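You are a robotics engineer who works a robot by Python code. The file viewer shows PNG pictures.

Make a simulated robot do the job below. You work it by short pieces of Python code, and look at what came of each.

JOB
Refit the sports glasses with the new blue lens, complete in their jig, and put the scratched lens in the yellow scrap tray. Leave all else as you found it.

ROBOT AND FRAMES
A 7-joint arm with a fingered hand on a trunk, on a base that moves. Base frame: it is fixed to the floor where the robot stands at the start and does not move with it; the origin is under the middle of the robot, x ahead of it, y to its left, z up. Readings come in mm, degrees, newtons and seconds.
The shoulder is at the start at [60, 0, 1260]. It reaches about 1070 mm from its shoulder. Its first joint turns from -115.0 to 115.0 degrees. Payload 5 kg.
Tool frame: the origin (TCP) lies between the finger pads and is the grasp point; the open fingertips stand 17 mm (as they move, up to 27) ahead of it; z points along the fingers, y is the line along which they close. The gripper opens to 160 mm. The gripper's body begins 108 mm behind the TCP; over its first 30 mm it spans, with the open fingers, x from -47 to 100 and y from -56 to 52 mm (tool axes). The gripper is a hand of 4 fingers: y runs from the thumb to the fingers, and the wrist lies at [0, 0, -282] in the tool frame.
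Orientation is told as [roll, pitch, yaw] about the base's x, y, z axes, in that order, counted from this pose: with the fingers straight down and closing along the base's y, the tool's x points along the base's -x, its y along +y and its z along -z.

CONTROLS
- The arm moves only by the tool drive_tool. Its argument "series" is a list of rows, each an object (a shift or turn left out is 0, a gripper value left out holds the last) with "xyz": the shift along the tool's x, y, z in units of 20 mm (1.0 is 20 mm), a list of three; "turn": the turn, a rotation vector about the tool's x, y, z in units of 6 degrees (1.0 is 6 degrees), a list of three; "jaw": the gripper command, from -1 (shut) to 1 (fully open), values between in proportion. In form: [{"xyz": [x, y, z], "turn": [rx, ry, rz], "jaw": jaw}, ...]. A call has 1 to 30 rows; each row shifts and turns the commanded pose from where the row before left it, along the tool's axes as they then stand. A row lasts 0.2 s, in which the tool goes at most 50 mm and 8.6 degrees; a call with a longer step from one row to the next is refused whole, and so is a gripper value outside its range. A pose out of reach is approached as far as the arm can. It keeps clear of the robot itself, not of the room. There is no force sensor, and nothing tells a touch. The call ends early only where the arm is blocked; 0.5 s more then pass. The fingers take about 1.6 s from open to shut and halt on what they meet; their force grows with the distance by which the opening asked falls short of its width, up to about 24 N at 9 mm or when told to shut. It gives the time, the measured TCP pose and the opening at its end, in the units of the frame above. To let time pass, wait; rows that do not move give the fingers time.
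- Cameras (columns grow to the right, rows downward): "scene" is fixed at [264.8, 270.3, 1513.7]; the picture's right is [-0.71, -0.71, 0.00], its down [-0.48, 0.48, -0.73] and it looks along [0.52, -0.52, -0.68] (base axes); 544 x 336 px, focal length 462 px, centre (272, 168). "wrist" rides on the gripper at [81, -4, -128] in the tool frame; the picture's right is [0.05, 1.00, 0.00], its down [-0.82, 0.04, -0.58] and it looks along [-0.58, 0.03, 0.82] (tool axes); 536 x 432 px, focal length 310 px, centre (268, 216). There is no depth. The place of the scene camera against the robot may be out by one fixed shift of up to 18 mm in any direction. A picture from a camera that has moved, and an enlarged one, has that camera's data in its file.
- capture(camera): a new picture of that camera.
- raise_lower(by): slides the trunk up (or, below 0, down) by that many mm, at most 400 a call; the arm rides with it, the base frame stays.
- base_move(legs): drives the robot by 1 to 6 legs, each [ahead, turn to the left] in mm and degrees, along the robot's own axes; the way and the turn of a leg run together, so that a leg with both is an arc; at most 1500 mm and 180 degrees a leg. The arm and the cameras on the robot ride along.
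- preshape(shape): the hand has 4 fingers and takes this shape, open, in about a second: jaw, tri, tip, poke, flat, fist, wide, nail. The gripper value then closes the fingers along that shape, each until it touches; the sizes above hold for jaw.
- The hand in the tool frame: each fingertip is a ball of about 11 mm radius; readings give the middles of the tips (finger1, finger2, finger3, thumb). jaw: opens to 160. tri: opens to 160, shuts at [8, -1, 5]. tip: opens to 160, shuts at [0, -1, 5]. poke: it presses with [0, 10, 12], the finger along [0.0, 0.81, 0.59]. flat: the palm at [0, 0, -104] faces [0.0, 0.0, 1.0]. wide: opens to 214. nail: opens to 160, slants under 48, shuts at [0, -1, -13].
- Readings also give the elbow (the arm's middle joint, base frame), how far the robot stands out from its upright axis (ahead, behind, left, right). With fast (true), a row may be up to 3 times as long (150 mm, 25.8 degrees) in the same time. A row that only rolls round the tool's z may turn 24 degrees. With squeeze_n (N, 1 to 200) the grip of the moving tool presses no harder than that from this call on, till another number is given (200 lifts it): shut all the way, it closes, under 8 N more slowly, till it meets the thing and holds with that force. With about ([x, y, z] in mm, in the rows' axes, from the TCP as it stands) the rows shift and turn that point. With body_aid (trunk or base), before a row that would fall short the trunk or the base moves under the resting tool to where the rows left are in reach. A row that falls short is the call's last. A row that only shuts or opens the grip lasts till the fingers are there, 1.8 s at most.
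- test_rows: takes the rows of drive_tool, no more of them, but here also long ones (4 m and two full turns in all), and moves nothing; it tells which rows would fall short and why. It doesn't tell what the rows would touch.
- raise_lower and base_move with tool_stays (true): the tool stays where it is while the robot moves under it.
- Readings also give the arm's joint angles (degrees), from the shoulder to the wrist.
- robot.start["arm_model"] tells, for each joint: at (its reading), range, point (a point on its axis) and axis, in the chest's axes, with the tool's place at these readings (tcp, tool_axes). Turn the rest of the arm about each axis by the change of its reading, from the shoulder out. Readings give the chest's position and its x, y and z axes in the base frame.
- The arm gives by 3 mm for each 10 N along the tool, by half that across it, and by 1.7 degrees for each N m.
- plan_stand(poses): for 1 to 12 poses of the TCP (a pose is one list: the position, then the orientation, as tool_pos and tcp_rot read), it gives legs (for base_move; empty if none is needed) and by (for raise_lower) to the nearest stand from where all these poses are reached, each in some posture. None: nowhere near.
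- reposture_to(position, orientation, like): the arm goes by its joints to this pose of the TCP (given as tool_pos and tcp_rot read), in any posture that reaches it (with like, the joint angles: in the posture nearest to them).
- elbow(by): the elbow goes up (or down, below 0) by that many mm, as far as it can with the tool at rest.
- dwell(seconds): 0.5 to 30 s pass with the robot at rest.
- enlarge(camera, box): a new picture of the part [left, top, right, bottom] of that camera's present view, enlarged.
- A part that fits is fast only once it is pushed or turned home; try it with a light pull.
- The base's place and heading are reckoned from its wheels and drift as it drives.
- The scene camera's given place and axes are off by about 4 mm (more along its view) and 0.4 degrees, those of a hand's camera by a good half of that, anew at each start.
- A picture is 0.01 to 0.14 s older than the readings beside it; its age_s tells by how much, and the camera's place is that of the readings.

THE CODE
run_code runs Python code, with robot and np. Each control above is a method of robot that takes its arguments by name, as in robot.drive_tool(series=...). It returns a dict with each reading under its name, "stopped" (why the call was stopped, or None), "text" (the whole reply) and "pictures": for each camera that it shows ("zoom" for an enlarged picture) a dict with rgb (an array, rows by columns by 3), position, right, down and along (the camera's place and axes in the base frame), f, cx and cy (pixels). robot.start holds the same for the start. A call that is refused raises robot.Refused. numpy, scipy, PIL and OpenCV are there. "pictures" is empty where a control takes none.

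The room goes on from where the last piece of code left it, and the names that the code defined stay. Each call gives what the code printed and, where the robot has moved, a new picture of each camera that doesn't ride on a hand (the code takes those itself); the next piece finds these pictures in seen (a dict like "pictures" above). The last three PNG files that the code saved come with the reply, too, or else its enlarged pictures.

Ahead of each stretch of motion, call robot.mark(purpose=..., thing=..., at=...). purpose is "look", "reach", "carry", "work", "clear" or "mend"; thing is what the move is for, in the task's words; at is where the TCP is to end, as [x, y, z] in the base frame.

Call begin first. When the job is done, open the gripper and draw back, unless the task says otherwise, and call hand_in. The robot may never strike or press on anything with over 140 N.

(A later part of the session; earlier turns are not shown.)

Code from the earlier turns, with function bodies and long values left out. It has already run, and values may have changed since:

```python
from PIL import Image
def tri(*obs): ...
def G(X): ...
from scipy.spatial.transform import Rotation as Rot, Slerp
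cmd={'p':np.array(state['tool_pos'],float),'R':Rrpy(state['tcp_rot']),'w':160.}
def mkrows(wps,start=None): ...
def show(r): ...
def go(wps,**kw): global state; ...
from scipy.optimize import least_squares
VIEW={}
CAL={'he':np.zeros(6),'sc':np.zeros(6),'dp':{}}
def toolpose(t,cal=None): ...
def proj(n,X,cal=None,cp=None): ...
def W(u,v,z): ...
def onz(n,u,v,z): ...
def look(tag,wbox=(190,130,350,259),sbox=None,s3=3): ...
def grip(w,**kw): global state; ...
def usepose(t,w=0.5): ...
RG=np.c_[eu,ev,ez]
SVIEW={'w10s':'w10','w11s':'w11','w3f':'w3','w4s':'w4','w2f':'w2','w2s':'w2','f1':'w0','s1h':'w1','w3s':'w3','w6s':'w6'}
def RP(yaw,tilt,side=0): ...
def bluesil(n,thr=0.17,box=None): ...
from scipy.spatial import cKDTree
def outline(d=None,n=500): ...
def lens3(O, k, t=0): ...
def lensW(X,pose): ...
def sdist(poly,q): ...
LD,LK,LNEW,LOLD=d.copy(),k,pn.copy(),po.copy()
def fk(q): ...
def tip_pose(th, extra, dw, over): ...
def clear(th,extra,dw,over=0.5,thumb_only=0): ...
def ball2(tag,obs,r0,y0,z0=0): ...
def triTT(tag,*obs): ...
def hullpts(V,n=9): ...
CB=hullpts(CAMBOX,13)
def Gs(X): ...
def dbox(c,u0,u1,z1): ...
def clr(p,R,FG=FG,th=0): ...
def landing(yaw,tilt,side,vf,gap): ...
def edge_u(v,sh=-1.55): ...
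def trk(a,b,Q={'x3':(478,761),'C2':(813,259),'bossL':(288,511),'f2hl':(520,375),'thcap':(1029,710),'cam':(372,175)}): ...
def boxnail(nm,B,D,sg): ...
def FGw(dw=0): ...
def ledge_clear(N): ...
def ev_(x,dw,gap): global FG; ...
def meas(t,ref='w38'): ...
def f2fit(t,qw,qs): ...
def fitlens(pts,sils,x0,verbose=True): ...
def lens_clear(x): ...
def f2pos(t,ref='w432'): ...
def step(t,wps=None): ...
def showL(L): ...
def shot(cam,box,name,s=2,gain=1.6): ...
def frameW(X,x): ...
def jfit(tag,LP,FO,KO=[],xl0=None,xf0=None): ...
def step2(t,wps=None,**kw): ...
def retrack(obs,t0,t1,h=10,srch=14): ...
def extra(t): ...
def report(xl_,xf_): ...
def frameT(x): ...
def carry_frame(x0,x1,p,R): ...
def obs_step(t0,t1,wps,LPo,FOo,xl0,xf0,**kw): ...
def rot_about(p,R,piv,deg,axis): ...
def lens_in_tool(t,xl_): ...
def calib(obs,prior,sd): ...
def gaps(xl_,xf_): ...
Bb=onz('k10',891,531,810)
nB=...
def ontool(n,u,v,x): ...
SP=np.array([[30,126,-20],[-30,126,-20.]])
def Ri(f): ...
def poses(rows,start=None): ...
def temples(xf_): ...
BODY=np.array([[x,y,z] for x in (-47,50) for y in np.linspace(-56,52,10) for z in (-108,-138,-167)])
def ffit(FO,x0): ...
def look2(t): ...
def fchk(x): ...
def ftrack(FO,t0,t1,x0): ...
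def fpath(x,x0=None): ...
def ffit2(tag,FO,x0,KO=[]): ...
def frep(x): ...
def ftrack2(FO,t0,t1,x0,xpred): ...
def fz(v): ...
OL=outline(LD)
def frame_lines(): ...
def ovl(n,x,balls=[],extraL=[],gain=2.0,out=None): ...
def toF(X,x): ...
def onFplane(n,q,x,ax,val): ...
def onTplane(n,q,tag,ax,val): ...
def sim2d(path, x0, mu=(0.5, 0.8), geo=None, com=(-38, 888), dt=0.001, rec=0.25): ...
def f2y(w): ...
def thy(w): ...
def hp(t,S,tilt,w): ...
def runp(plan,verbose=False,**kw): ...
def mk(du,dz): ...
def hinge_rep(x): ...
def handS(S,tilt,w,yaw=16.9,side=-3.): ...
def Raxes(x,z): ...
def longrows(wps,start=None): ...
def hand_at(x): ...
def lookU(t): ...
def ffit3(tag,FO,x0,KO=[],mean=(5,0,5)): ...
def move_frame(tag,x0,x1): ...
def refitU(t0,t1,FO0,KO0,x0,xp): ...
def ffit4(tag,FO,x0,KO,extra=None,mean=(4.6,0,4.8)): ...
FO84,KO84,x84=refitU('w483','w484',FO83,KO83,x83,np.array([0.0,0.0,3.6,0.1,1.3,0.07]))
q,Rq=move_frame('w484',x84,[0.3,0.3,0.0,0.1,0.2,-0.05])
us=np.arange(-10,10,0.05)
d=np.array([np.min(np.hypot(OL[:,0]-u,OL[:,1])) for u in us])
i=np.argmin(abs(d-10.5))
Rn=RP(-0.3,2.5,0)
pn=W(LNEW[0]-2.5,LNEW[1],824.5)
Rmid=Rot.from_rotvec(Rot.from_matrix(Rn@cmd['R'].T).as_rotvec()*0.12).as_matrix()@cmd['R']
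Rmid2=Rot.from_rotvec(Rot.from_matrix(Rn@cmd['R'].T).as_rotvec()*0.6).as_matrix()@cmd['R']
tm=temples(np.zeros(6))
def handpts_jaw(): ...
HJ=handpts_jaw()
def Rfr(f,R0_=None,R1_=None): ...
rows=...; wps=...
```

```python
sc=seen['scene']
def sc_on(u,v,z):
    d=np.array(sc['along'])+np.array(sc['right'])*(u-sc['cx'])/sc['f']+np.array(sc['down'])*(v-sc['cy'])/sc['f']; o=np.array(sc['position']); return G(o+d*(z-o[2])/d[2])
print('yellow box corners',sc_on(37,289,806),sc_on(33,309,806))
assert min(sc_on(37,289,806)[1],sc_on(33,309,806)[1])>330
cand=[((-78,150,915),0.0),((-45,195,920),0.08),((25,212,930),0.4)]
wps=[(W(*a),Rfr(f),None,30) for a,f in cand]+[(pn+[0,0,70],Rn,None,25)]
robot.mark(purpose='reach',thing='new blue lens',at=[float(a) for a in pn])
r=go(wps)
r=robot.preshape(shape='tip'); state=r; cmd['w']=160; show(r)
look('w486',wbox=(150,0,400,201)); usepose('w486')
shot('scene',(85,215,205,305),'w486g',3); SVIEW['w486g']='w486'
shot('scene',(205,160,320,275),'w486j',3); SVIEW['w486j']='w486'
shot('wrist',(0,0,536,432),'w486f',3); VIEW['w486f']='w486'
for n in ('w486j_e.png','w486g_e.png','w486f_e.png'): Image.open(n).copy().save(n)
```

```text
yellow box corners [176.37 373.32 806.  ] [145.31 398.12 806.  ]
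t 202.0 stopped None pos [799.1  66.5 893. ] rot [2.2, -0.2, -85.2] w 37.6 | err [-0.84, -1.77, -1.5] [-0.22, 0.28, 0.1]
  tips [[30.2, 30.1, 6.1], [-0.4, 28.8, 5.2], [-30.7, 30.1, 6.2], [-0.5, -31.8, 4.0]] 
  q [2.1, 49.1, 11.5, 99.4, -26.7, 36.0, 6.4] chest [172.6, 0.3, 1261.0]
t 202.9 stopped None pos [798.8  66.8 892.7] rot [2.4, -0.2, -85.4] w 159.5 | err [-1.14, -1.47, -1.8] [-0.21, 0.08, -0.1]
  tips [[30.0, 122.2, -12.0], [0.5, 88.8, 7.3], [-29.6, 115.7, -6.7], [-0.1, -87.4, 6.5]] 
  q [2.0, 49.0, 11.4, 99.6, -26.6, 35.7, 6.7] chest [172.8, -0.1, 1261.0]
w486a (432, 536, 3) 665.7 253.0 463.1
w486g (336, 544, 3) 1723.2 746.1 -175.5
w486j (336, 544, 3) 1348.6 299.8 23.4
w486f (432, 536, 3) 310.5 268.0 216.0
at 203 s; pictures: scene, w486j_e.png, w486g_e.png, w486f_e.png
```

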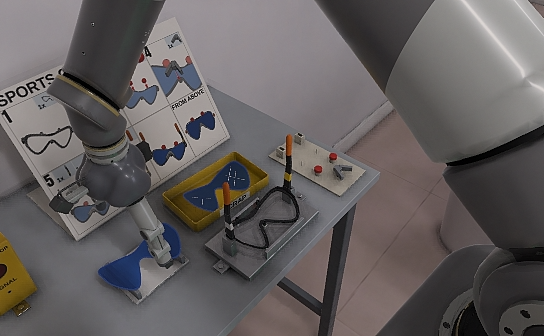

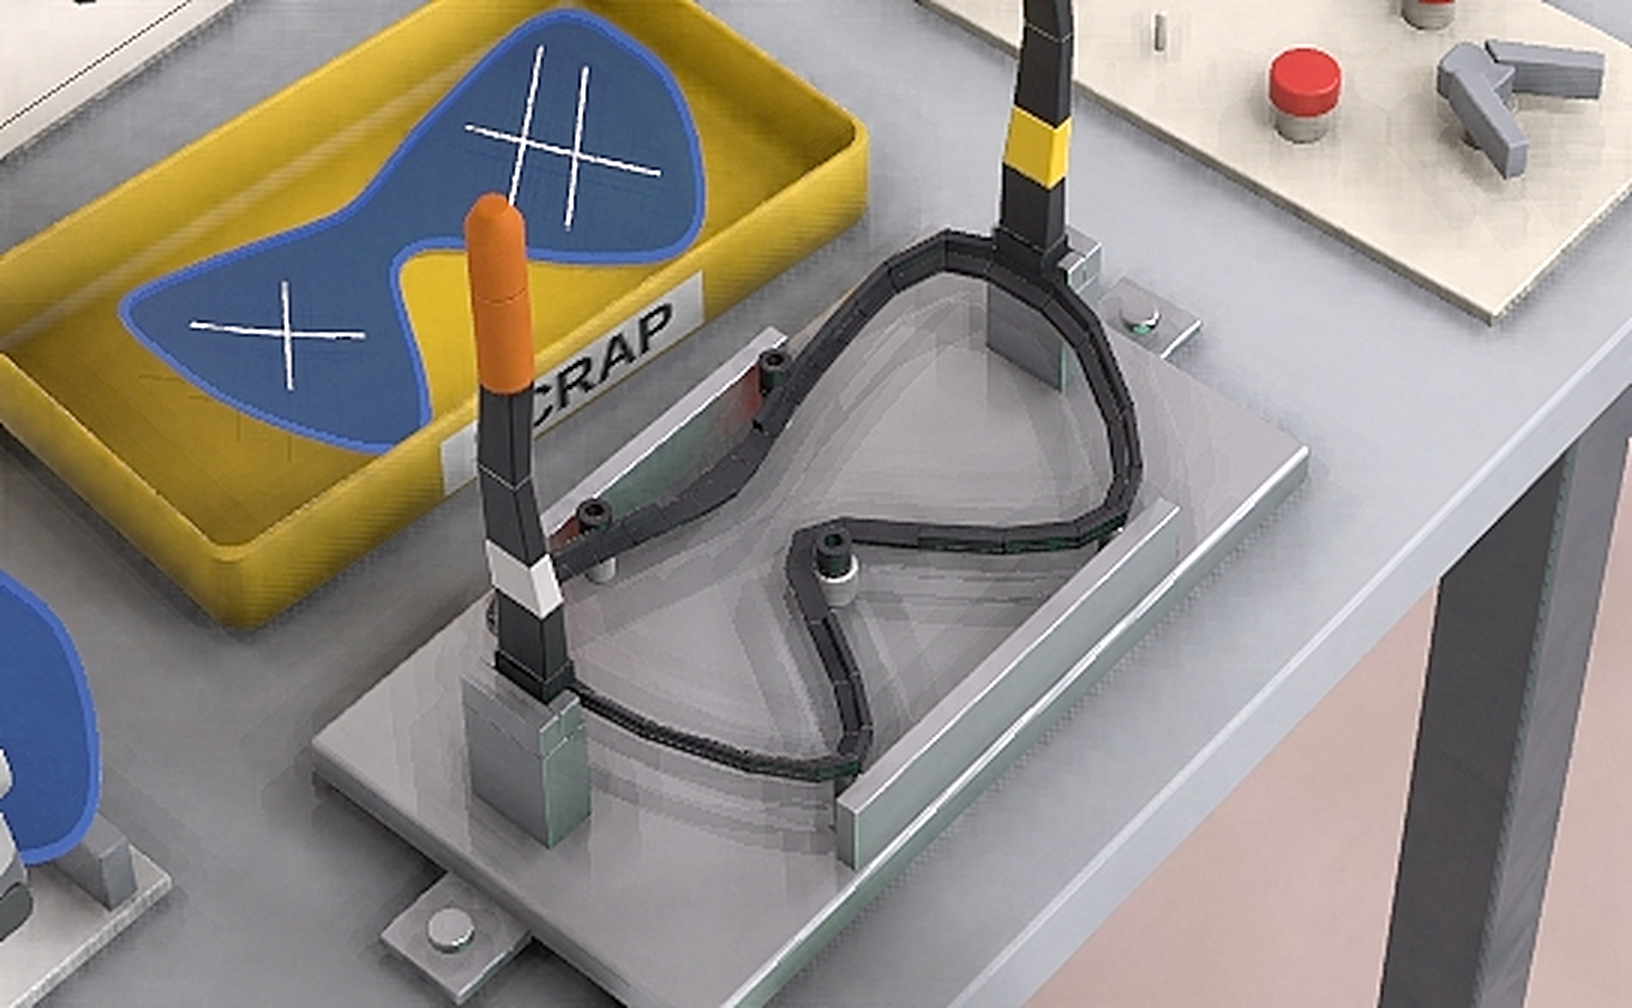

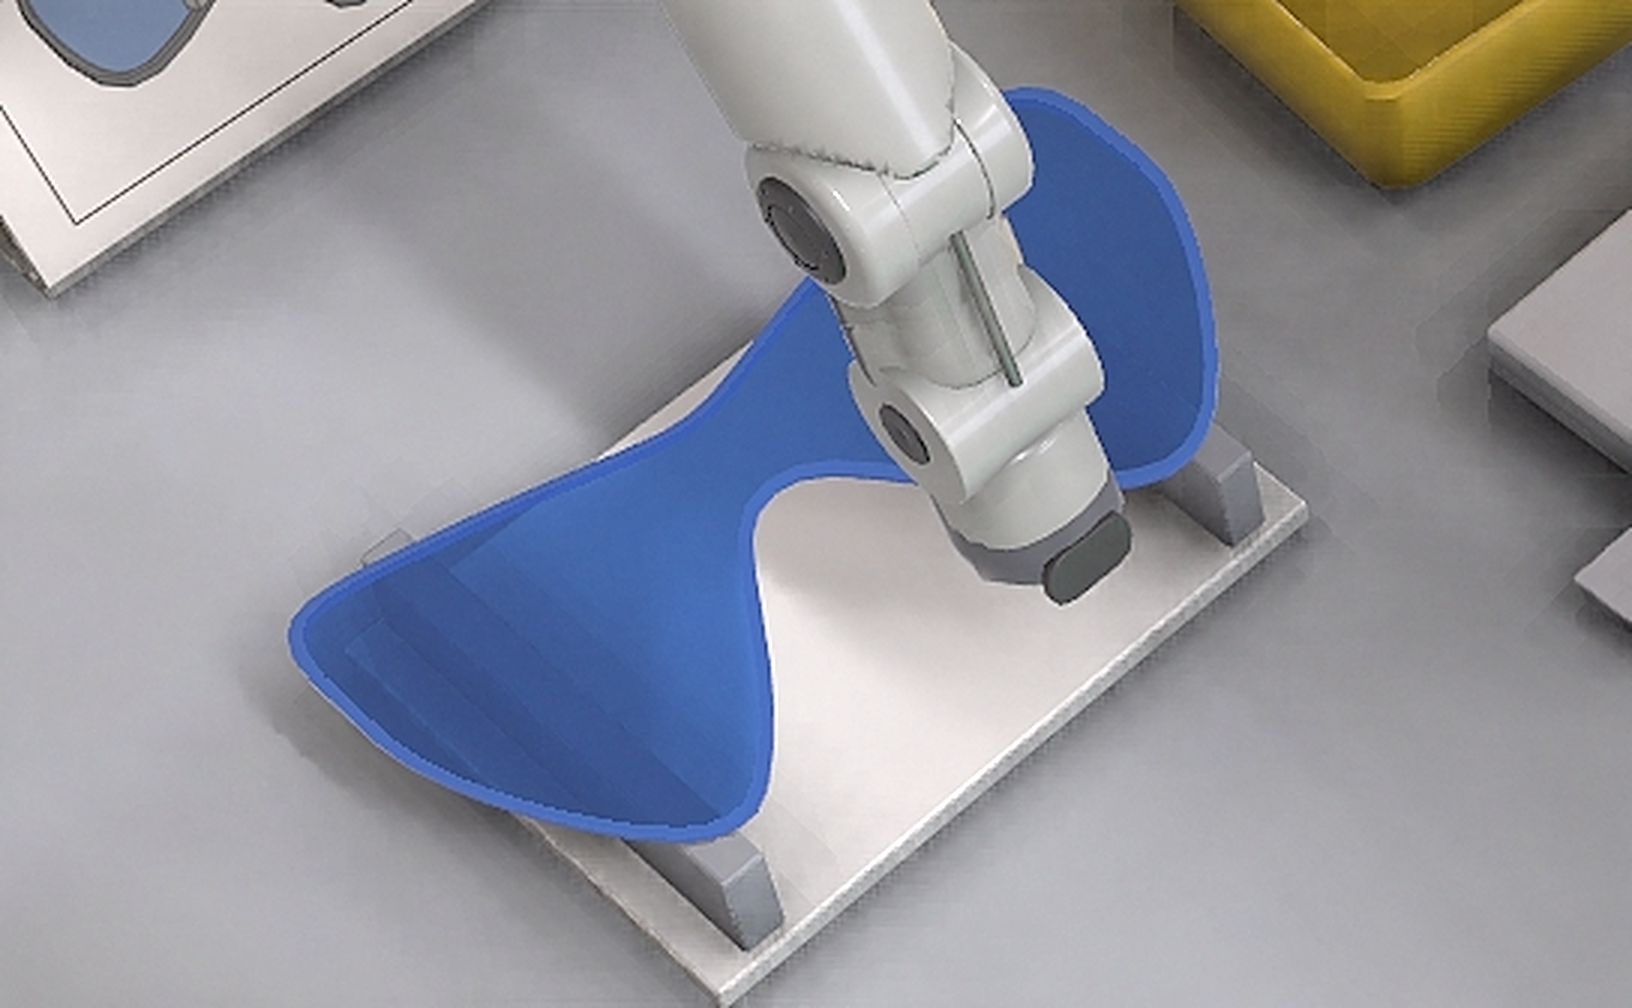

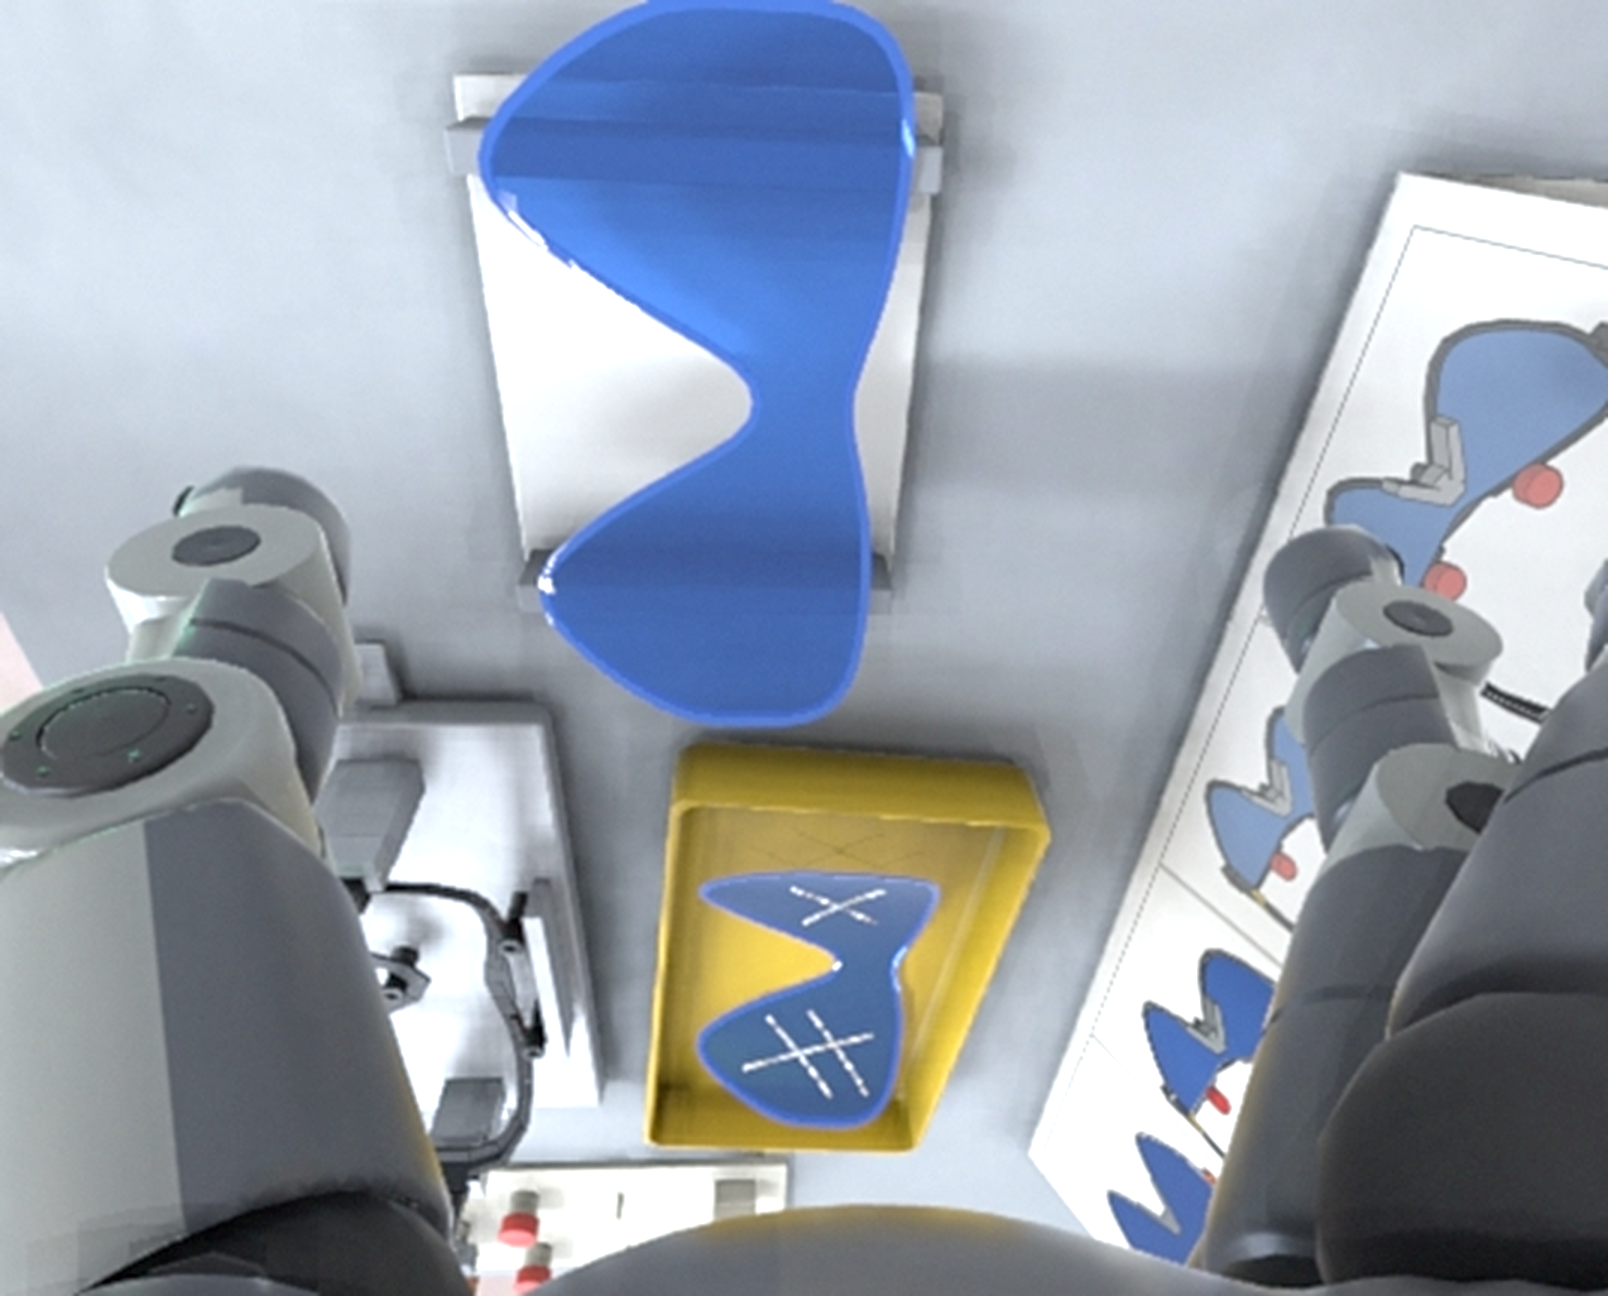

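```python
for k,o in {'board print corner':[('w486g',77,222),('w486f',1416,227)],'board corner':[('w486g',50,288),('w486f',1402,173)],'stand fl':[('w486g',720,990),('w486f',454,74)],'rail top fl':[('w486g',722,885),('w486f',446,130)]}.items():
    X,rr=tri(*o); print(k,G(X),np.round(rr[0],2), 'dist to old plane',round(float((X-Bb)@nB),1))
s1=bluesil('w486f',box=(440,0,960,740)); s1=s1[s1[:,1]>6][::6]
s2=bluesil('w486g',box=(270,280,830,860)); s2=s2[(s2[:,0]<822)&(s2[:,1]>290)][::6]
xl=fitlens([],[('w486f',s1,1.5),('w486g',s2,1.5)],LNEW)
print(state['fingertips'])
```

```text
board print corner [217.4  245.03 815.04] 0.61 dist to old plane -0.8
board corner [213.25 254.59 809.67] 0.59 dist to old plane 0.2
stand fl [ 16.68 264.75 809.58] 0.6 dist to old plane 170.9
rail top fl [ 18.86 257.8  828.23] 0.15 dist to old plane 178.2
lens [ 86.67 205.1  821.6   -0.29  -0.03  -0.14] sd [0.04 0.04 0.06 0.06 0.07 0.04] rms 1.6793839980704512
[[30.0, 122.2, -12.0], [0.5, 88.8, 7.3], [-29.6, 115.7, -6.7], [-0.1, -87.4, 6.5]]
at 203 s; pictures: none, as the robot has not moved
```

```python
Rn=RP(-0.15,2.5,0)
pn=W(86.67-0.5+0.9,205.1+0.8,828)
r=go([(pn+[0,0,22],Rn,42,6),(pn,None,None,6)],squeeze_n=8)
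def lookL(t,sb=(120,235,180,285)):
    look(t,wbox=(190,130,350,259)); usepose(t)
    shot('wrist',(0,0,536,432),t+'f',3); VIEW[t+'f']=t
    shot('scene',sb,t+'s',3,gain=1.7); SVIEW[t+'s']=t
    for n in (t+'f_e.png',t+'a.png',t+'s_e.png'): Image.open(n).copy().save(n)
lookL('w487')
```

```text
t 205.8 stopped None pos [800.3  69.2 827.1] rot [2.4, -0.3, -85.4] w 42.9 | err [-2.22, -0.58, -0.9] [-0.31, 0.07, -0.25]
  tips [[30.0, 122.2, -12.0], [-0.5, 27.5, 6.4], [-30.0, 121.5, -10.8], [0.2, -37.4, 4.5]] 
  q [0.1, 57.2, 9.4, 96.0, -26.3, 30.2, 9.4] chest [172.8, 0.0, 1261.0]
w487a (432, 536, 3) 1039.8 261.3 288.0
w487f (432, 536, 3) 310.5 268.0 216.0
w487s (336, 544, 3) 3101.8 1091.8 -450.2
at 206 s; pictures: scene, w487f_e.png, w487a.png, w487s_e.png
```

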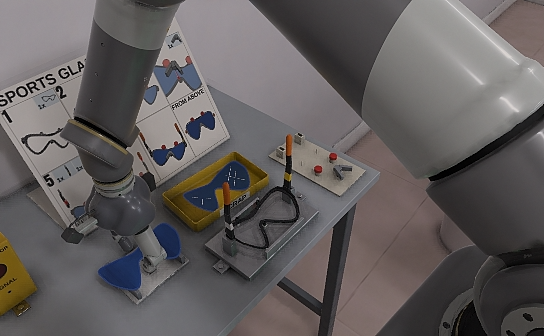

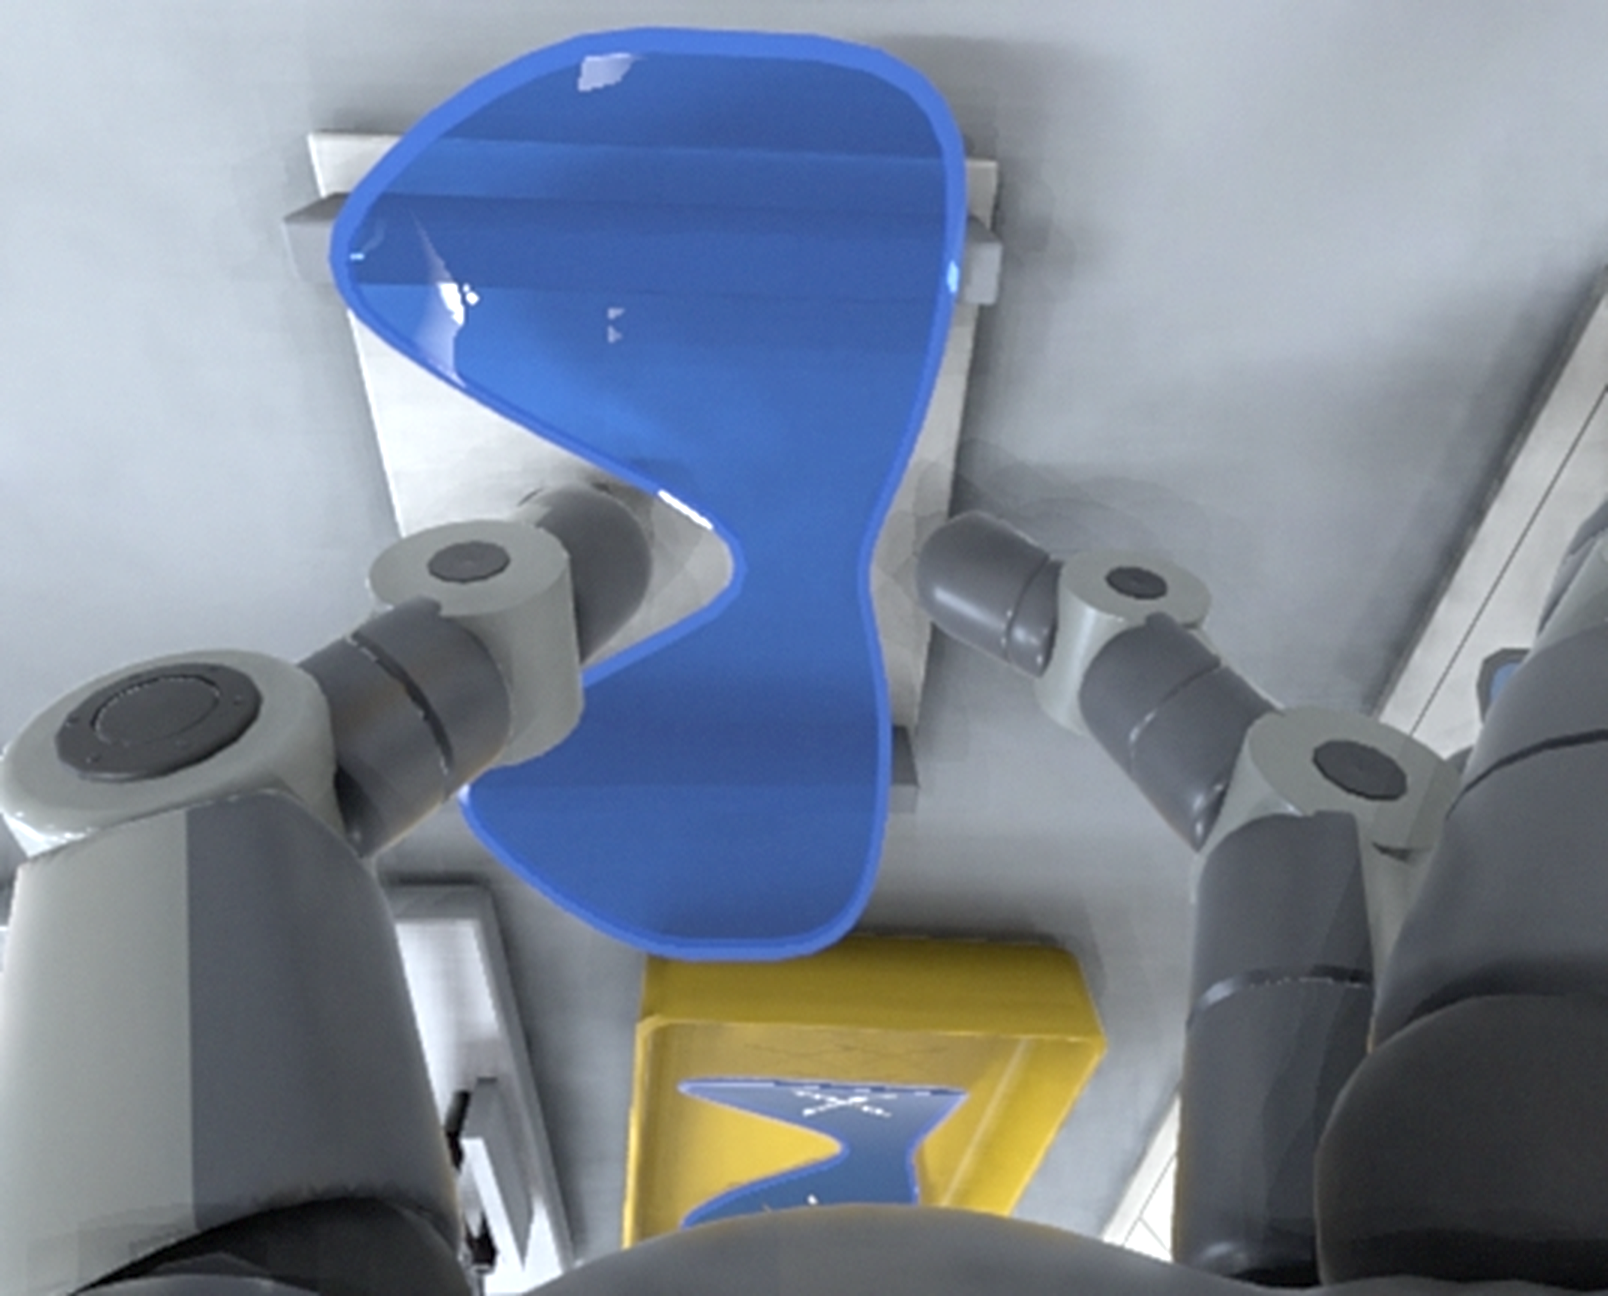

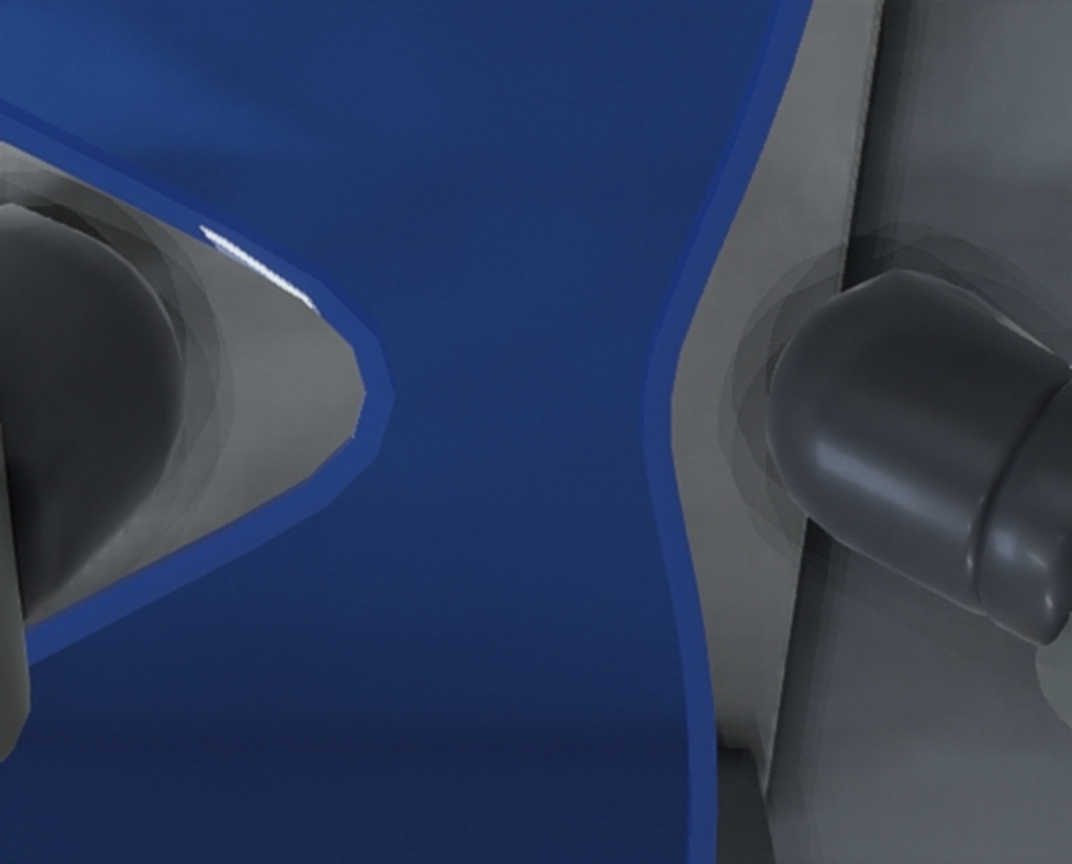

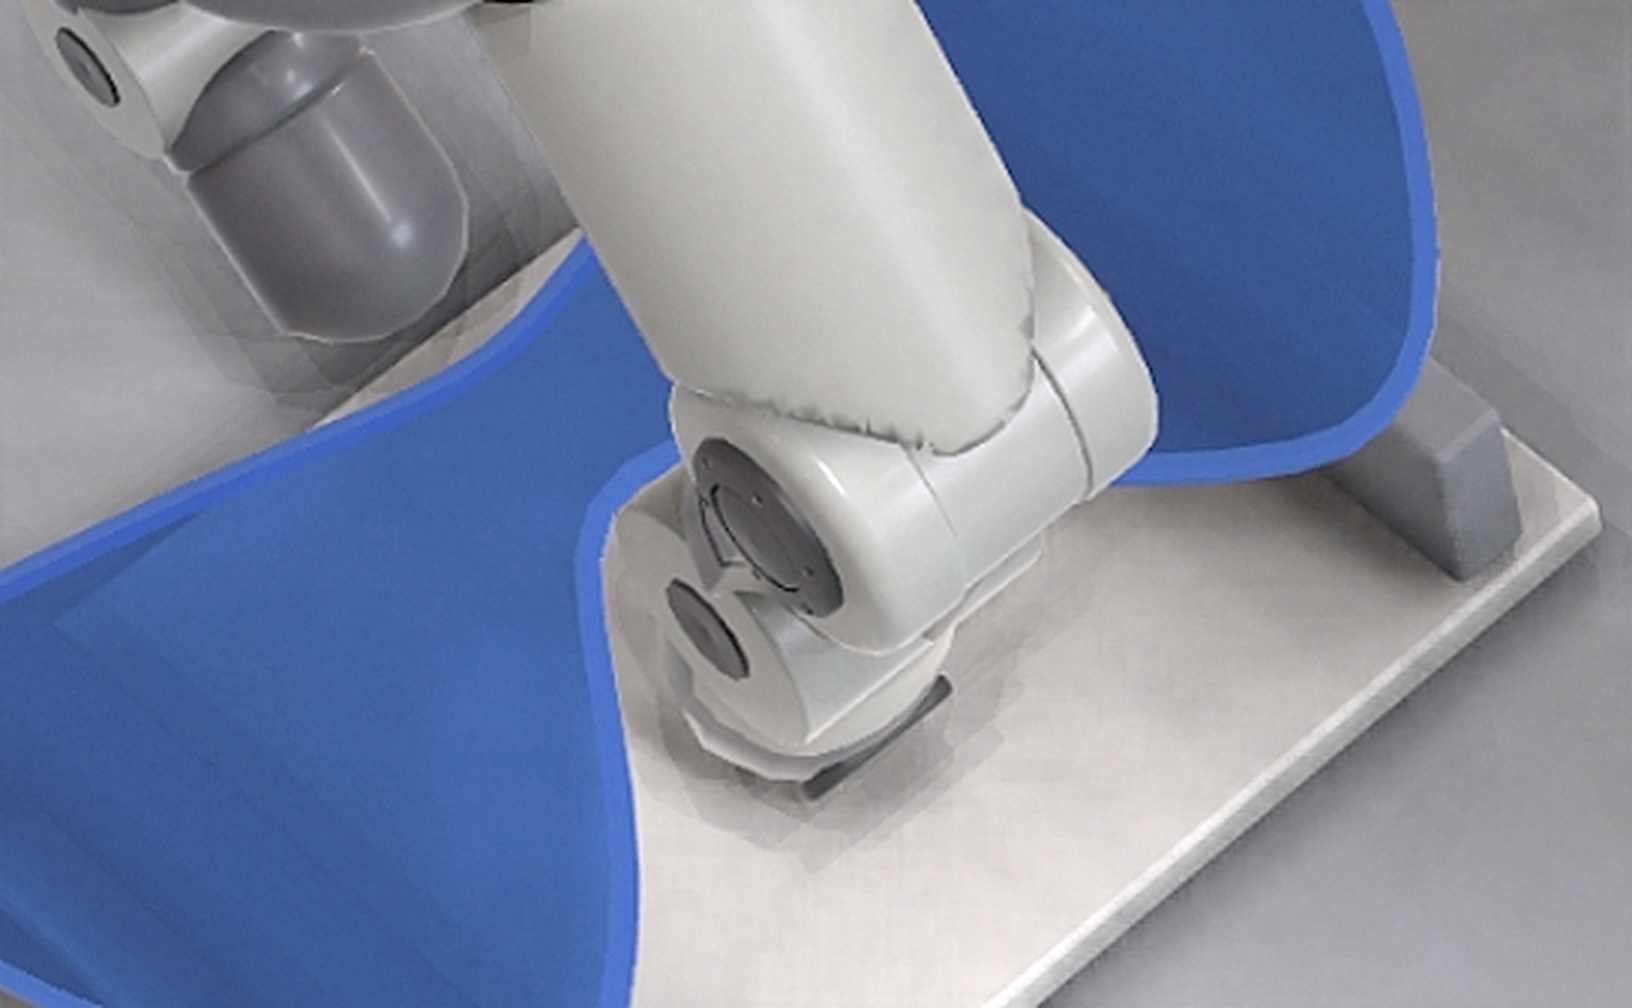

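```python
A3=lens3(outline(LD),LK)
def hand_from_lens(tag,sils,xl_):
    usepose(tag)
    def f(x):
        cal={'he':CAL['he'],'sc':CAL['sc'],'dp':dict(CAL['dp'],**{tag:x})}
        return np.concatenate([sdist(proj(n,lensW(A3,xl_),cal),c)/sd for n,c,sd in sils]+[x/np.array([.8,.8,.8,.15,.15,.15])])
    s=least_squares(f,np.zeros(6),loss='soft_l1'); CAL['dp'][tag]=s.x; print('hand',G(toolpose(tag)[0]),s.x,'rms',np.sqrt(np.mean(s.fun**2)))
s1=bluesil('w487f',box=(300,0,1000,990)); s1=s1[~((s1[:,0]<600)&(s1[:,1]>670)&(s1[:,1]<800))][::8]
hand_from_lens('w487',[('w487f',s1,3.0)],xl)
p,R=toolpose('w487')
bf=ball2('w487',{'w487a':[(770,410),(782,350),(830,297),(900,269),(790,495)],'w487s':[(467,215),(452,275),(410,322),(350,341),(290,332)]},10.5,29)
bt=ball2('w487',{'w487a':[(183,390),(170,310),(110,242),(30,207),(165,480)],'w487s':[(690,725),(730,765),(790,779)]},12.7,-37)
print('f2',G(p+R@bf[:3]),'thumb',G(p+R@bt[:3]),'lens',xl)
for q in [(808,797),(950,688)]:
    print('nail on plate z?',G(onz('w487s',*q,810)),G(onz('w487s',*q,813)))
```

```text
hand [ 86.61 206.2  826.11] [ 0.63  0.56 -1.44  0.   -0.07 -0.14] rms 0.5534137469484808
ball [ 0.09 29.29  0.87 10.69] res [-0.2  0.2  0.2  0.3 -0.   0.1 -0.  -0.  -0.3 -0.2  0.1  0. ]
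ball [ -0.18 -37.15   0.46  12.75] res [-0.3  0.1  0.   0.3  0.2 -0.2  0.1 -0.2  0.  -0.1]
f2 [115.91 206.08 826.53] thumb [ 49.52 206.29 824.02] lens [ 86.67 205.1  821.6   -0.29  -0.03  -0.14]
nail on plate z? [ 45.51 212.67 810.  ] [ 43.47 213.65 813.  ]
nail on plate z? [ 45.02 197.01 810.  ] [ 42.99 198.06 813.  ]
at 206 s; pictures: none, as the robot has not moved
```

```python
Rn2=RP(-0.15,0.5,0); pn2=pn+RG@np.array([1.3,-1.1,-2.0])
r=go([(pn2,Rn2,34,5)],squeeze_n=8)
r=grip(0,squeeze_n=5)
r=go([(pn2,None,None,5)]*3)
lookL('w488')
```

```text
t 206.6 stopped None pos [802.4  67.6 825.1] rot [0.4, -0.2, -85.4] w 33.7 | err [-1.51, -1.2, -0.9] [-0.21, 0.08, -0.25]
  tips [[30.3, 120.4, -10.6], [-0.3, 26.8, 6.6], [-30.0, 121.5, -10.8], [0.5, -29.7, 4.2]] 
  q [0.8, 58.3, 10.1, 93.6, -26.7, 33.9, 7.1] chest [172.8, 0.0, 1261.0]
t 207.7 stopped None pos [801.8  69.7 825. ] rot [0.4, -0.2, -85.4] w 23.1 | err [-2.11, 0.9, -1.0] [-0.21, 0.08, -0.25]
  tips [[29.7, 119.4, -9.8], [-0.4, 20.8, 5.8], [-29.9, 118.2, -10.2], [-0.3, -25.0, 3.5]] 
  q [0.8, 58.3, 10.1, 93.7, -26.6, 33.8, 7.2] chest [172.8, 0.0, 1261.0]
t 208.5 stopped None pos [801.6  69.7 825. ] rot [0.2, -0.1, -85.4] w 21.9 | err [-2.31, 0.9, -1.0] [-0.12, 0.29, -0.25]
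  tips [[30.4, 102.9, 1.5], [-0.4, 20.8, 5.8], [-30.3, 101.9, 1.5], [-0.3, -24.0, 3.7]] 
  q [0.8, 58.3, 10.1, 93.7, -26.6, 33.9, 7.2] chest [172.8, 0.0, 1261.0]
w488a (432, 536, 3) 1039.8 261.3 288.0
w488f (432, 536, 3) 310.5 268.0 216.0
w488s (336, 544, 3) 3101.8 1091.8 -450.2
at 209 s; pictures: scene, w488f_e.png, w488a.png, w488s_e.png
```

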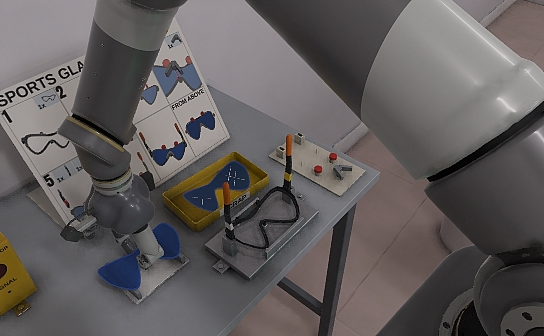

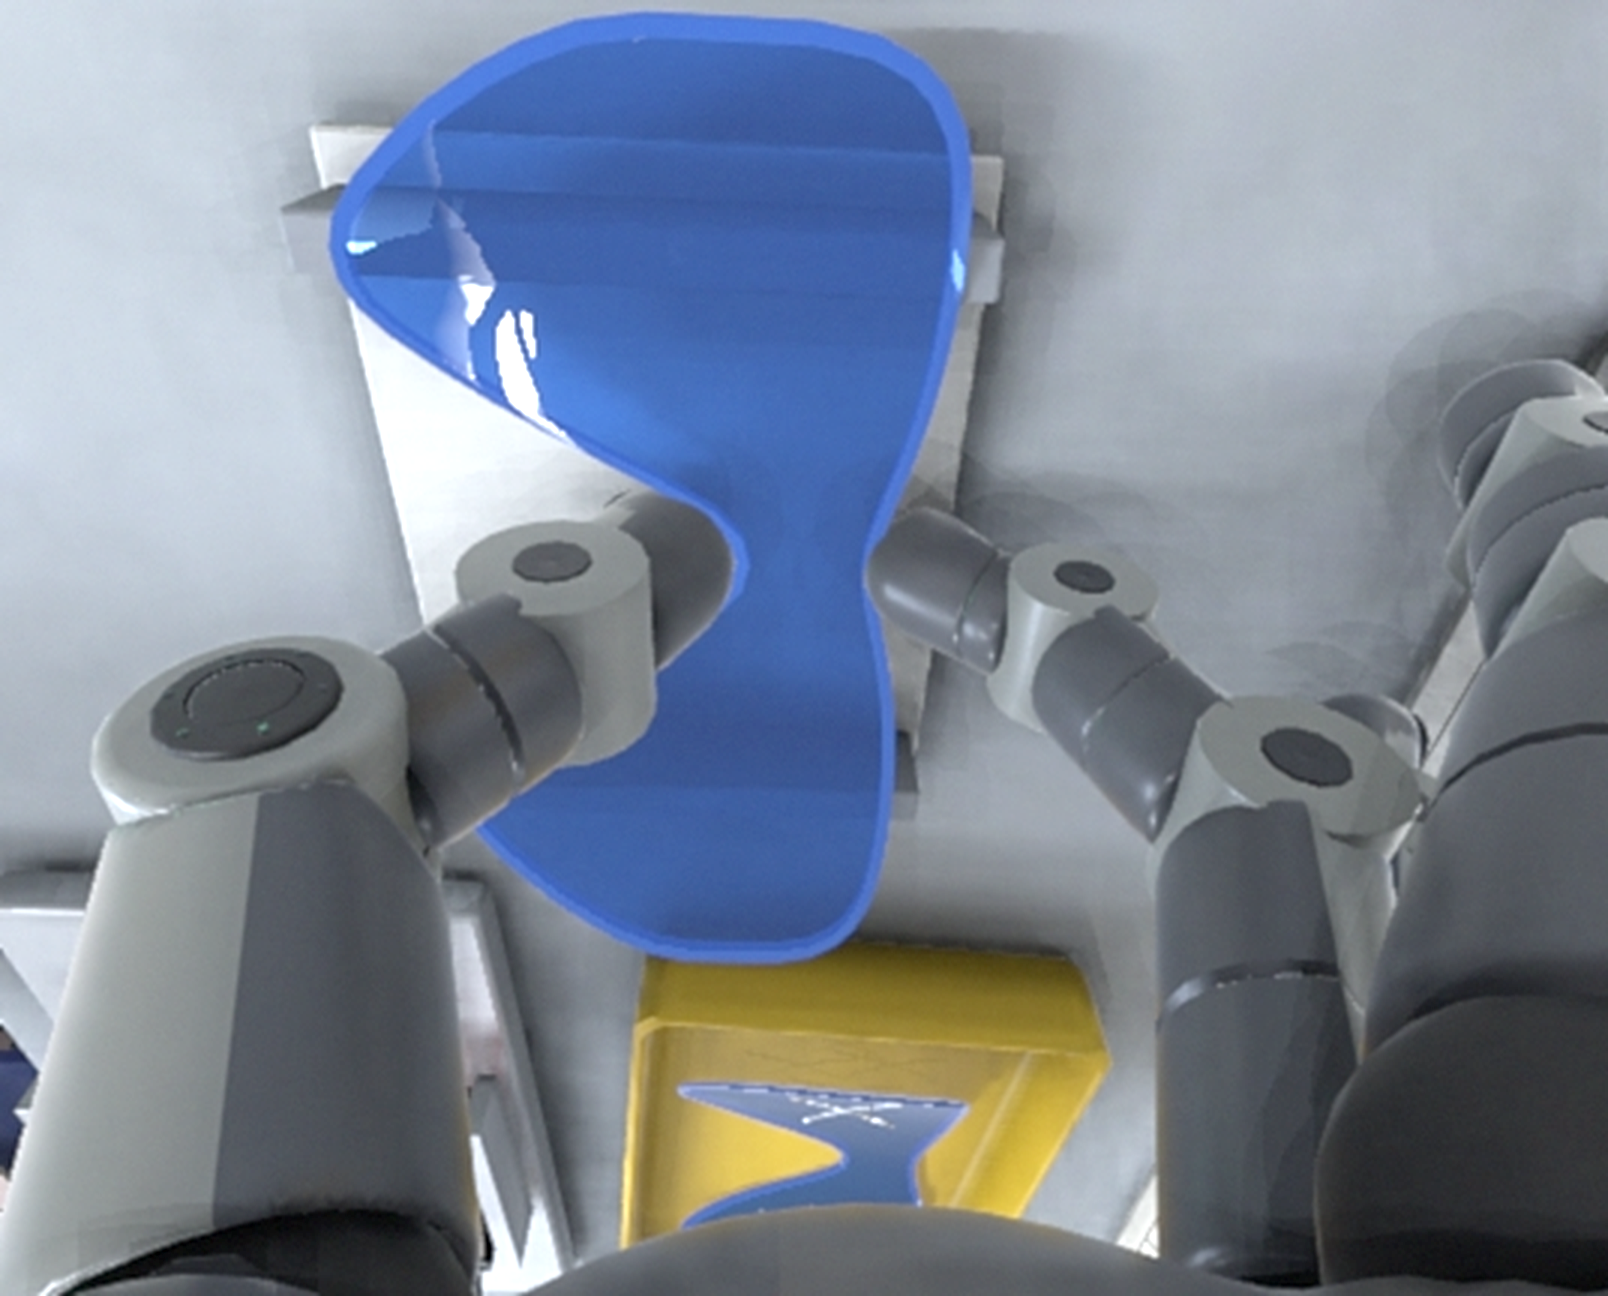

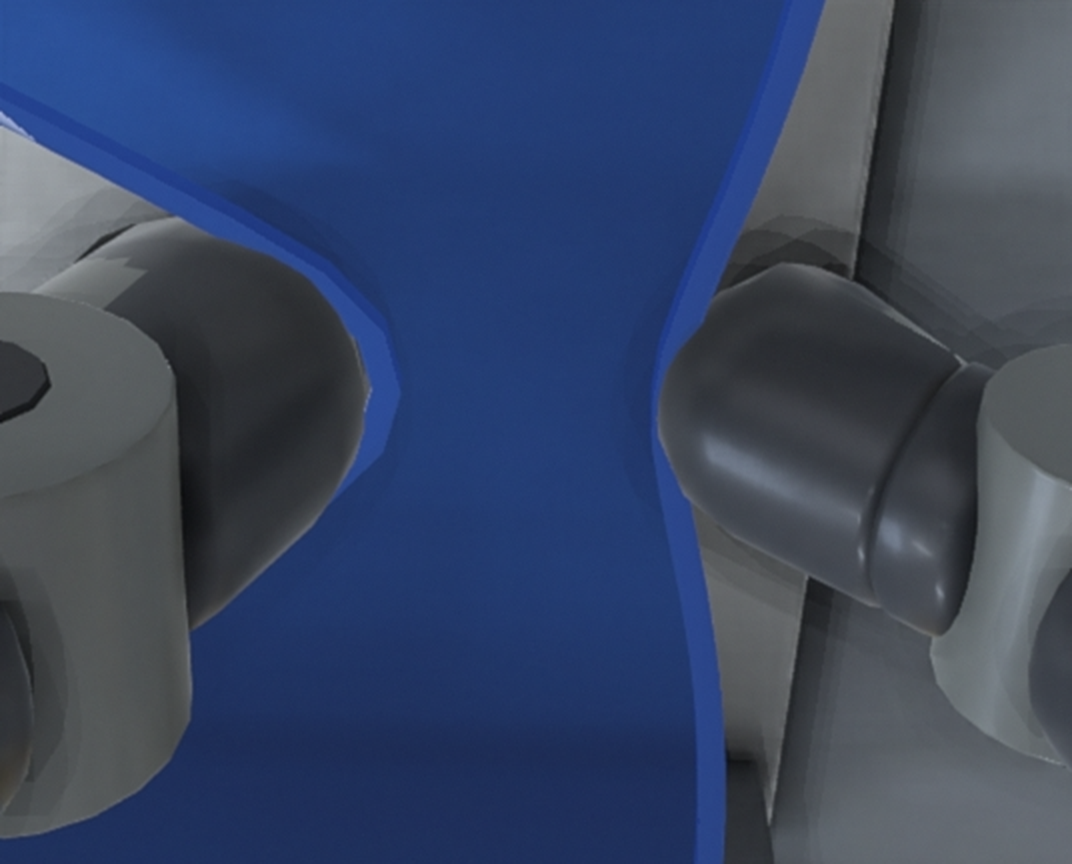

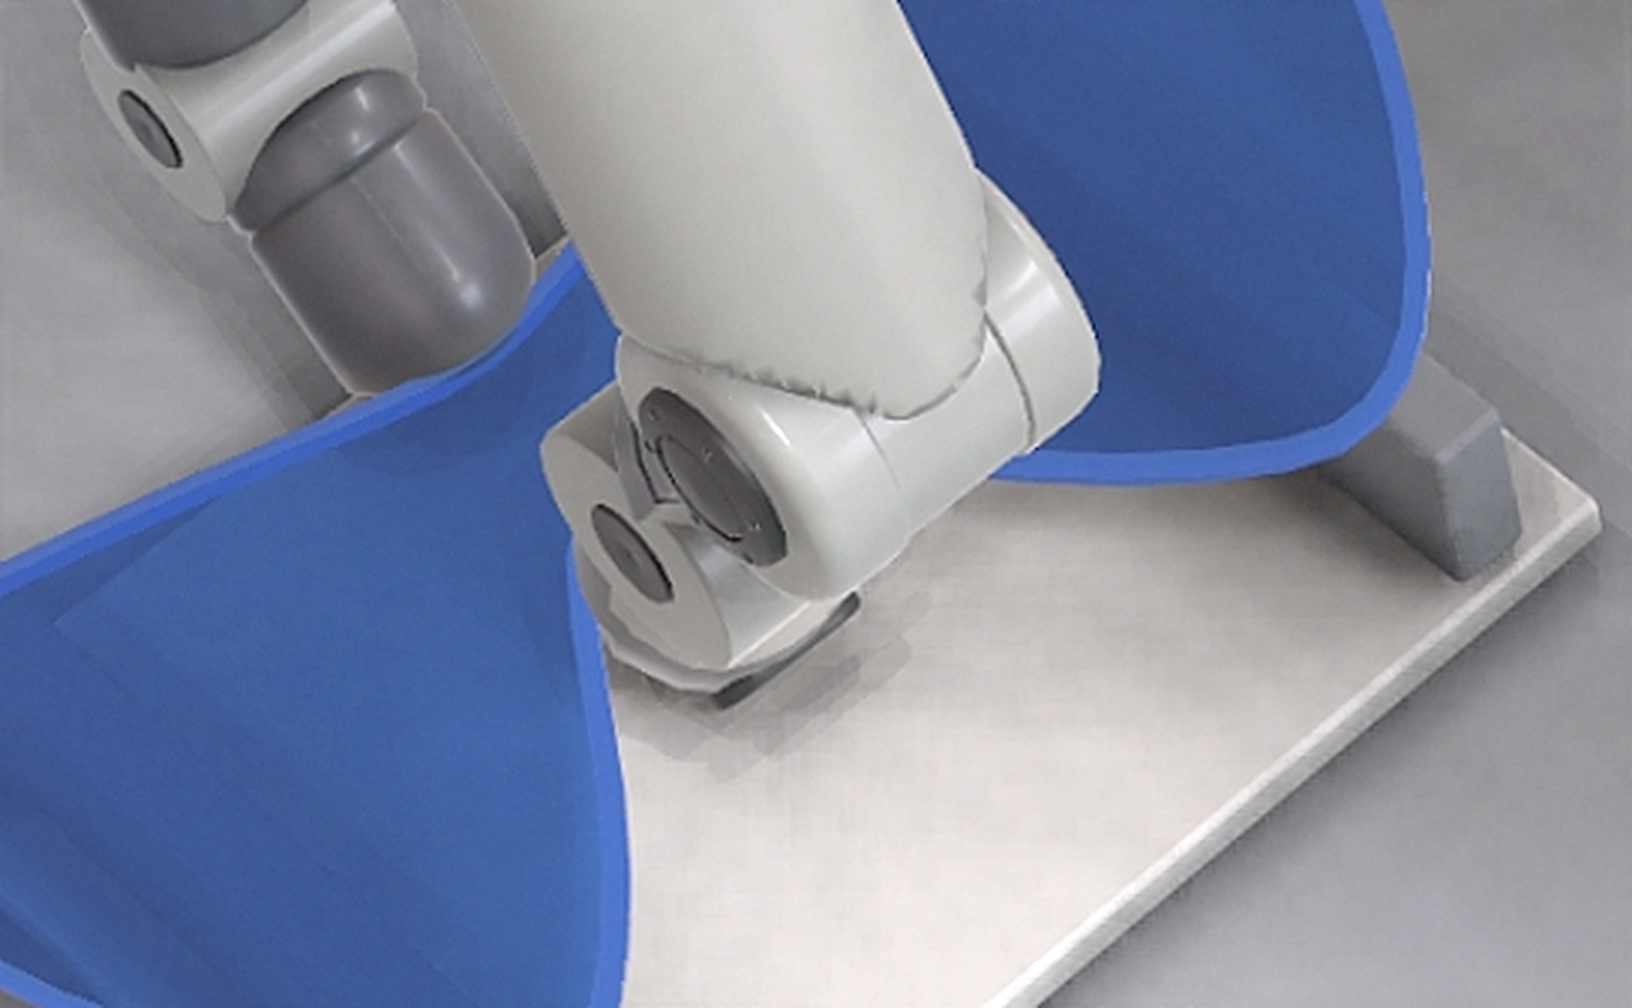

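```python
def lens_sil(n,box=(280,0,1020,1000),step=6):
    s=bluesil(n,box=box)
    keep=~((s[:,0]<765)&(s[:,1]>470)&(s[:,1]<850))&~((s[:,0]>840)&(s[:,1]>500)&(s[:,1]<650))&(s[:,1]>5)
    return s[keep][::step]
s88=lens_sil('w488f')
robot.mark(purpose='carry',thing='new blue lens',at=[float(a) for a in W(-27,0,849)])
r=go([(pn2+[0,0,6],None,None,3),(pn2+[0,0,24],None,None,9)])
lookL('w489')
s89=lens_sil('w489f'); d=cKDTree(bluesil('w488f',box=(280,0,1020,1000))).query(s89)[0]; print('silhouette change px',np.median(d),np.percentile(d,90))
if np.percentile(d,90)<12:
    r=go([(W(86,180,885),RP(0,3,0),None,16),(W(86,70,897),RP(0,8,0),None,25),(W(75,15,897),RP(0,12,0),None,22),(W(50,0,897),RP(0,15,0),None,14)])
    lookL('w490',sb=(170,140,300,230))
```

```text
t 209.7 stopped None pos [801.9  69.8 847.9] rot [0.4, -0.2, -85.4] w 21.8 | err [-2.01, 1.0, -2.1] [-0.21, 0.08, -0.25]
  tips [[30.9, 101.4, 1.8], [-0.4, 20.8, 5.8], [-30.2, 101.4, 2.1], [-0.3, -24.0, 3.7]] 
  q [1.2, 55.4, 10.6, 95.0, -26.5, 35.7, 6.2] chest [172.7, 0.0, 1261.0]
w489a (432, 536, 3) 1039.8 261.3 288.0
w489f (432, 536, 3) 310.5 268.0 216.0
w489s (336, 544, 3) 3101.8 1091.8 -450.2
silhouette change px 2.0 5.656854249492381
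t 213.0 stopped None pos [ 782.2 -138.9  895.8] rot [14.9, -0.2, -84.9] w 21.8 | err [-1.34, -0.34, -1.2] [-0.21, 0.08, 0.1]
  tips [[30.9, 101.4, 1.8], [-0.4, 20.8, 5.8], [-30.2, 101.4, 2.1], [-0.3, -24.0, 3.7]] 
  q [29.6, 45.5, 14.9, 111.2, -25.8, 13.2, -7.0] chest [174.0, -0.4, 1261.3]
w490a (432, 536, 3) 1039.8 261.3 288.0
w490f (432, 536, 3) 310.5 268.0 216.0
w490s (336, 544, 3) 1723.2 410.1 104.5
at 213 s; pictures: scene, w490f_e.png, w490a.png, w490s_e.png
```

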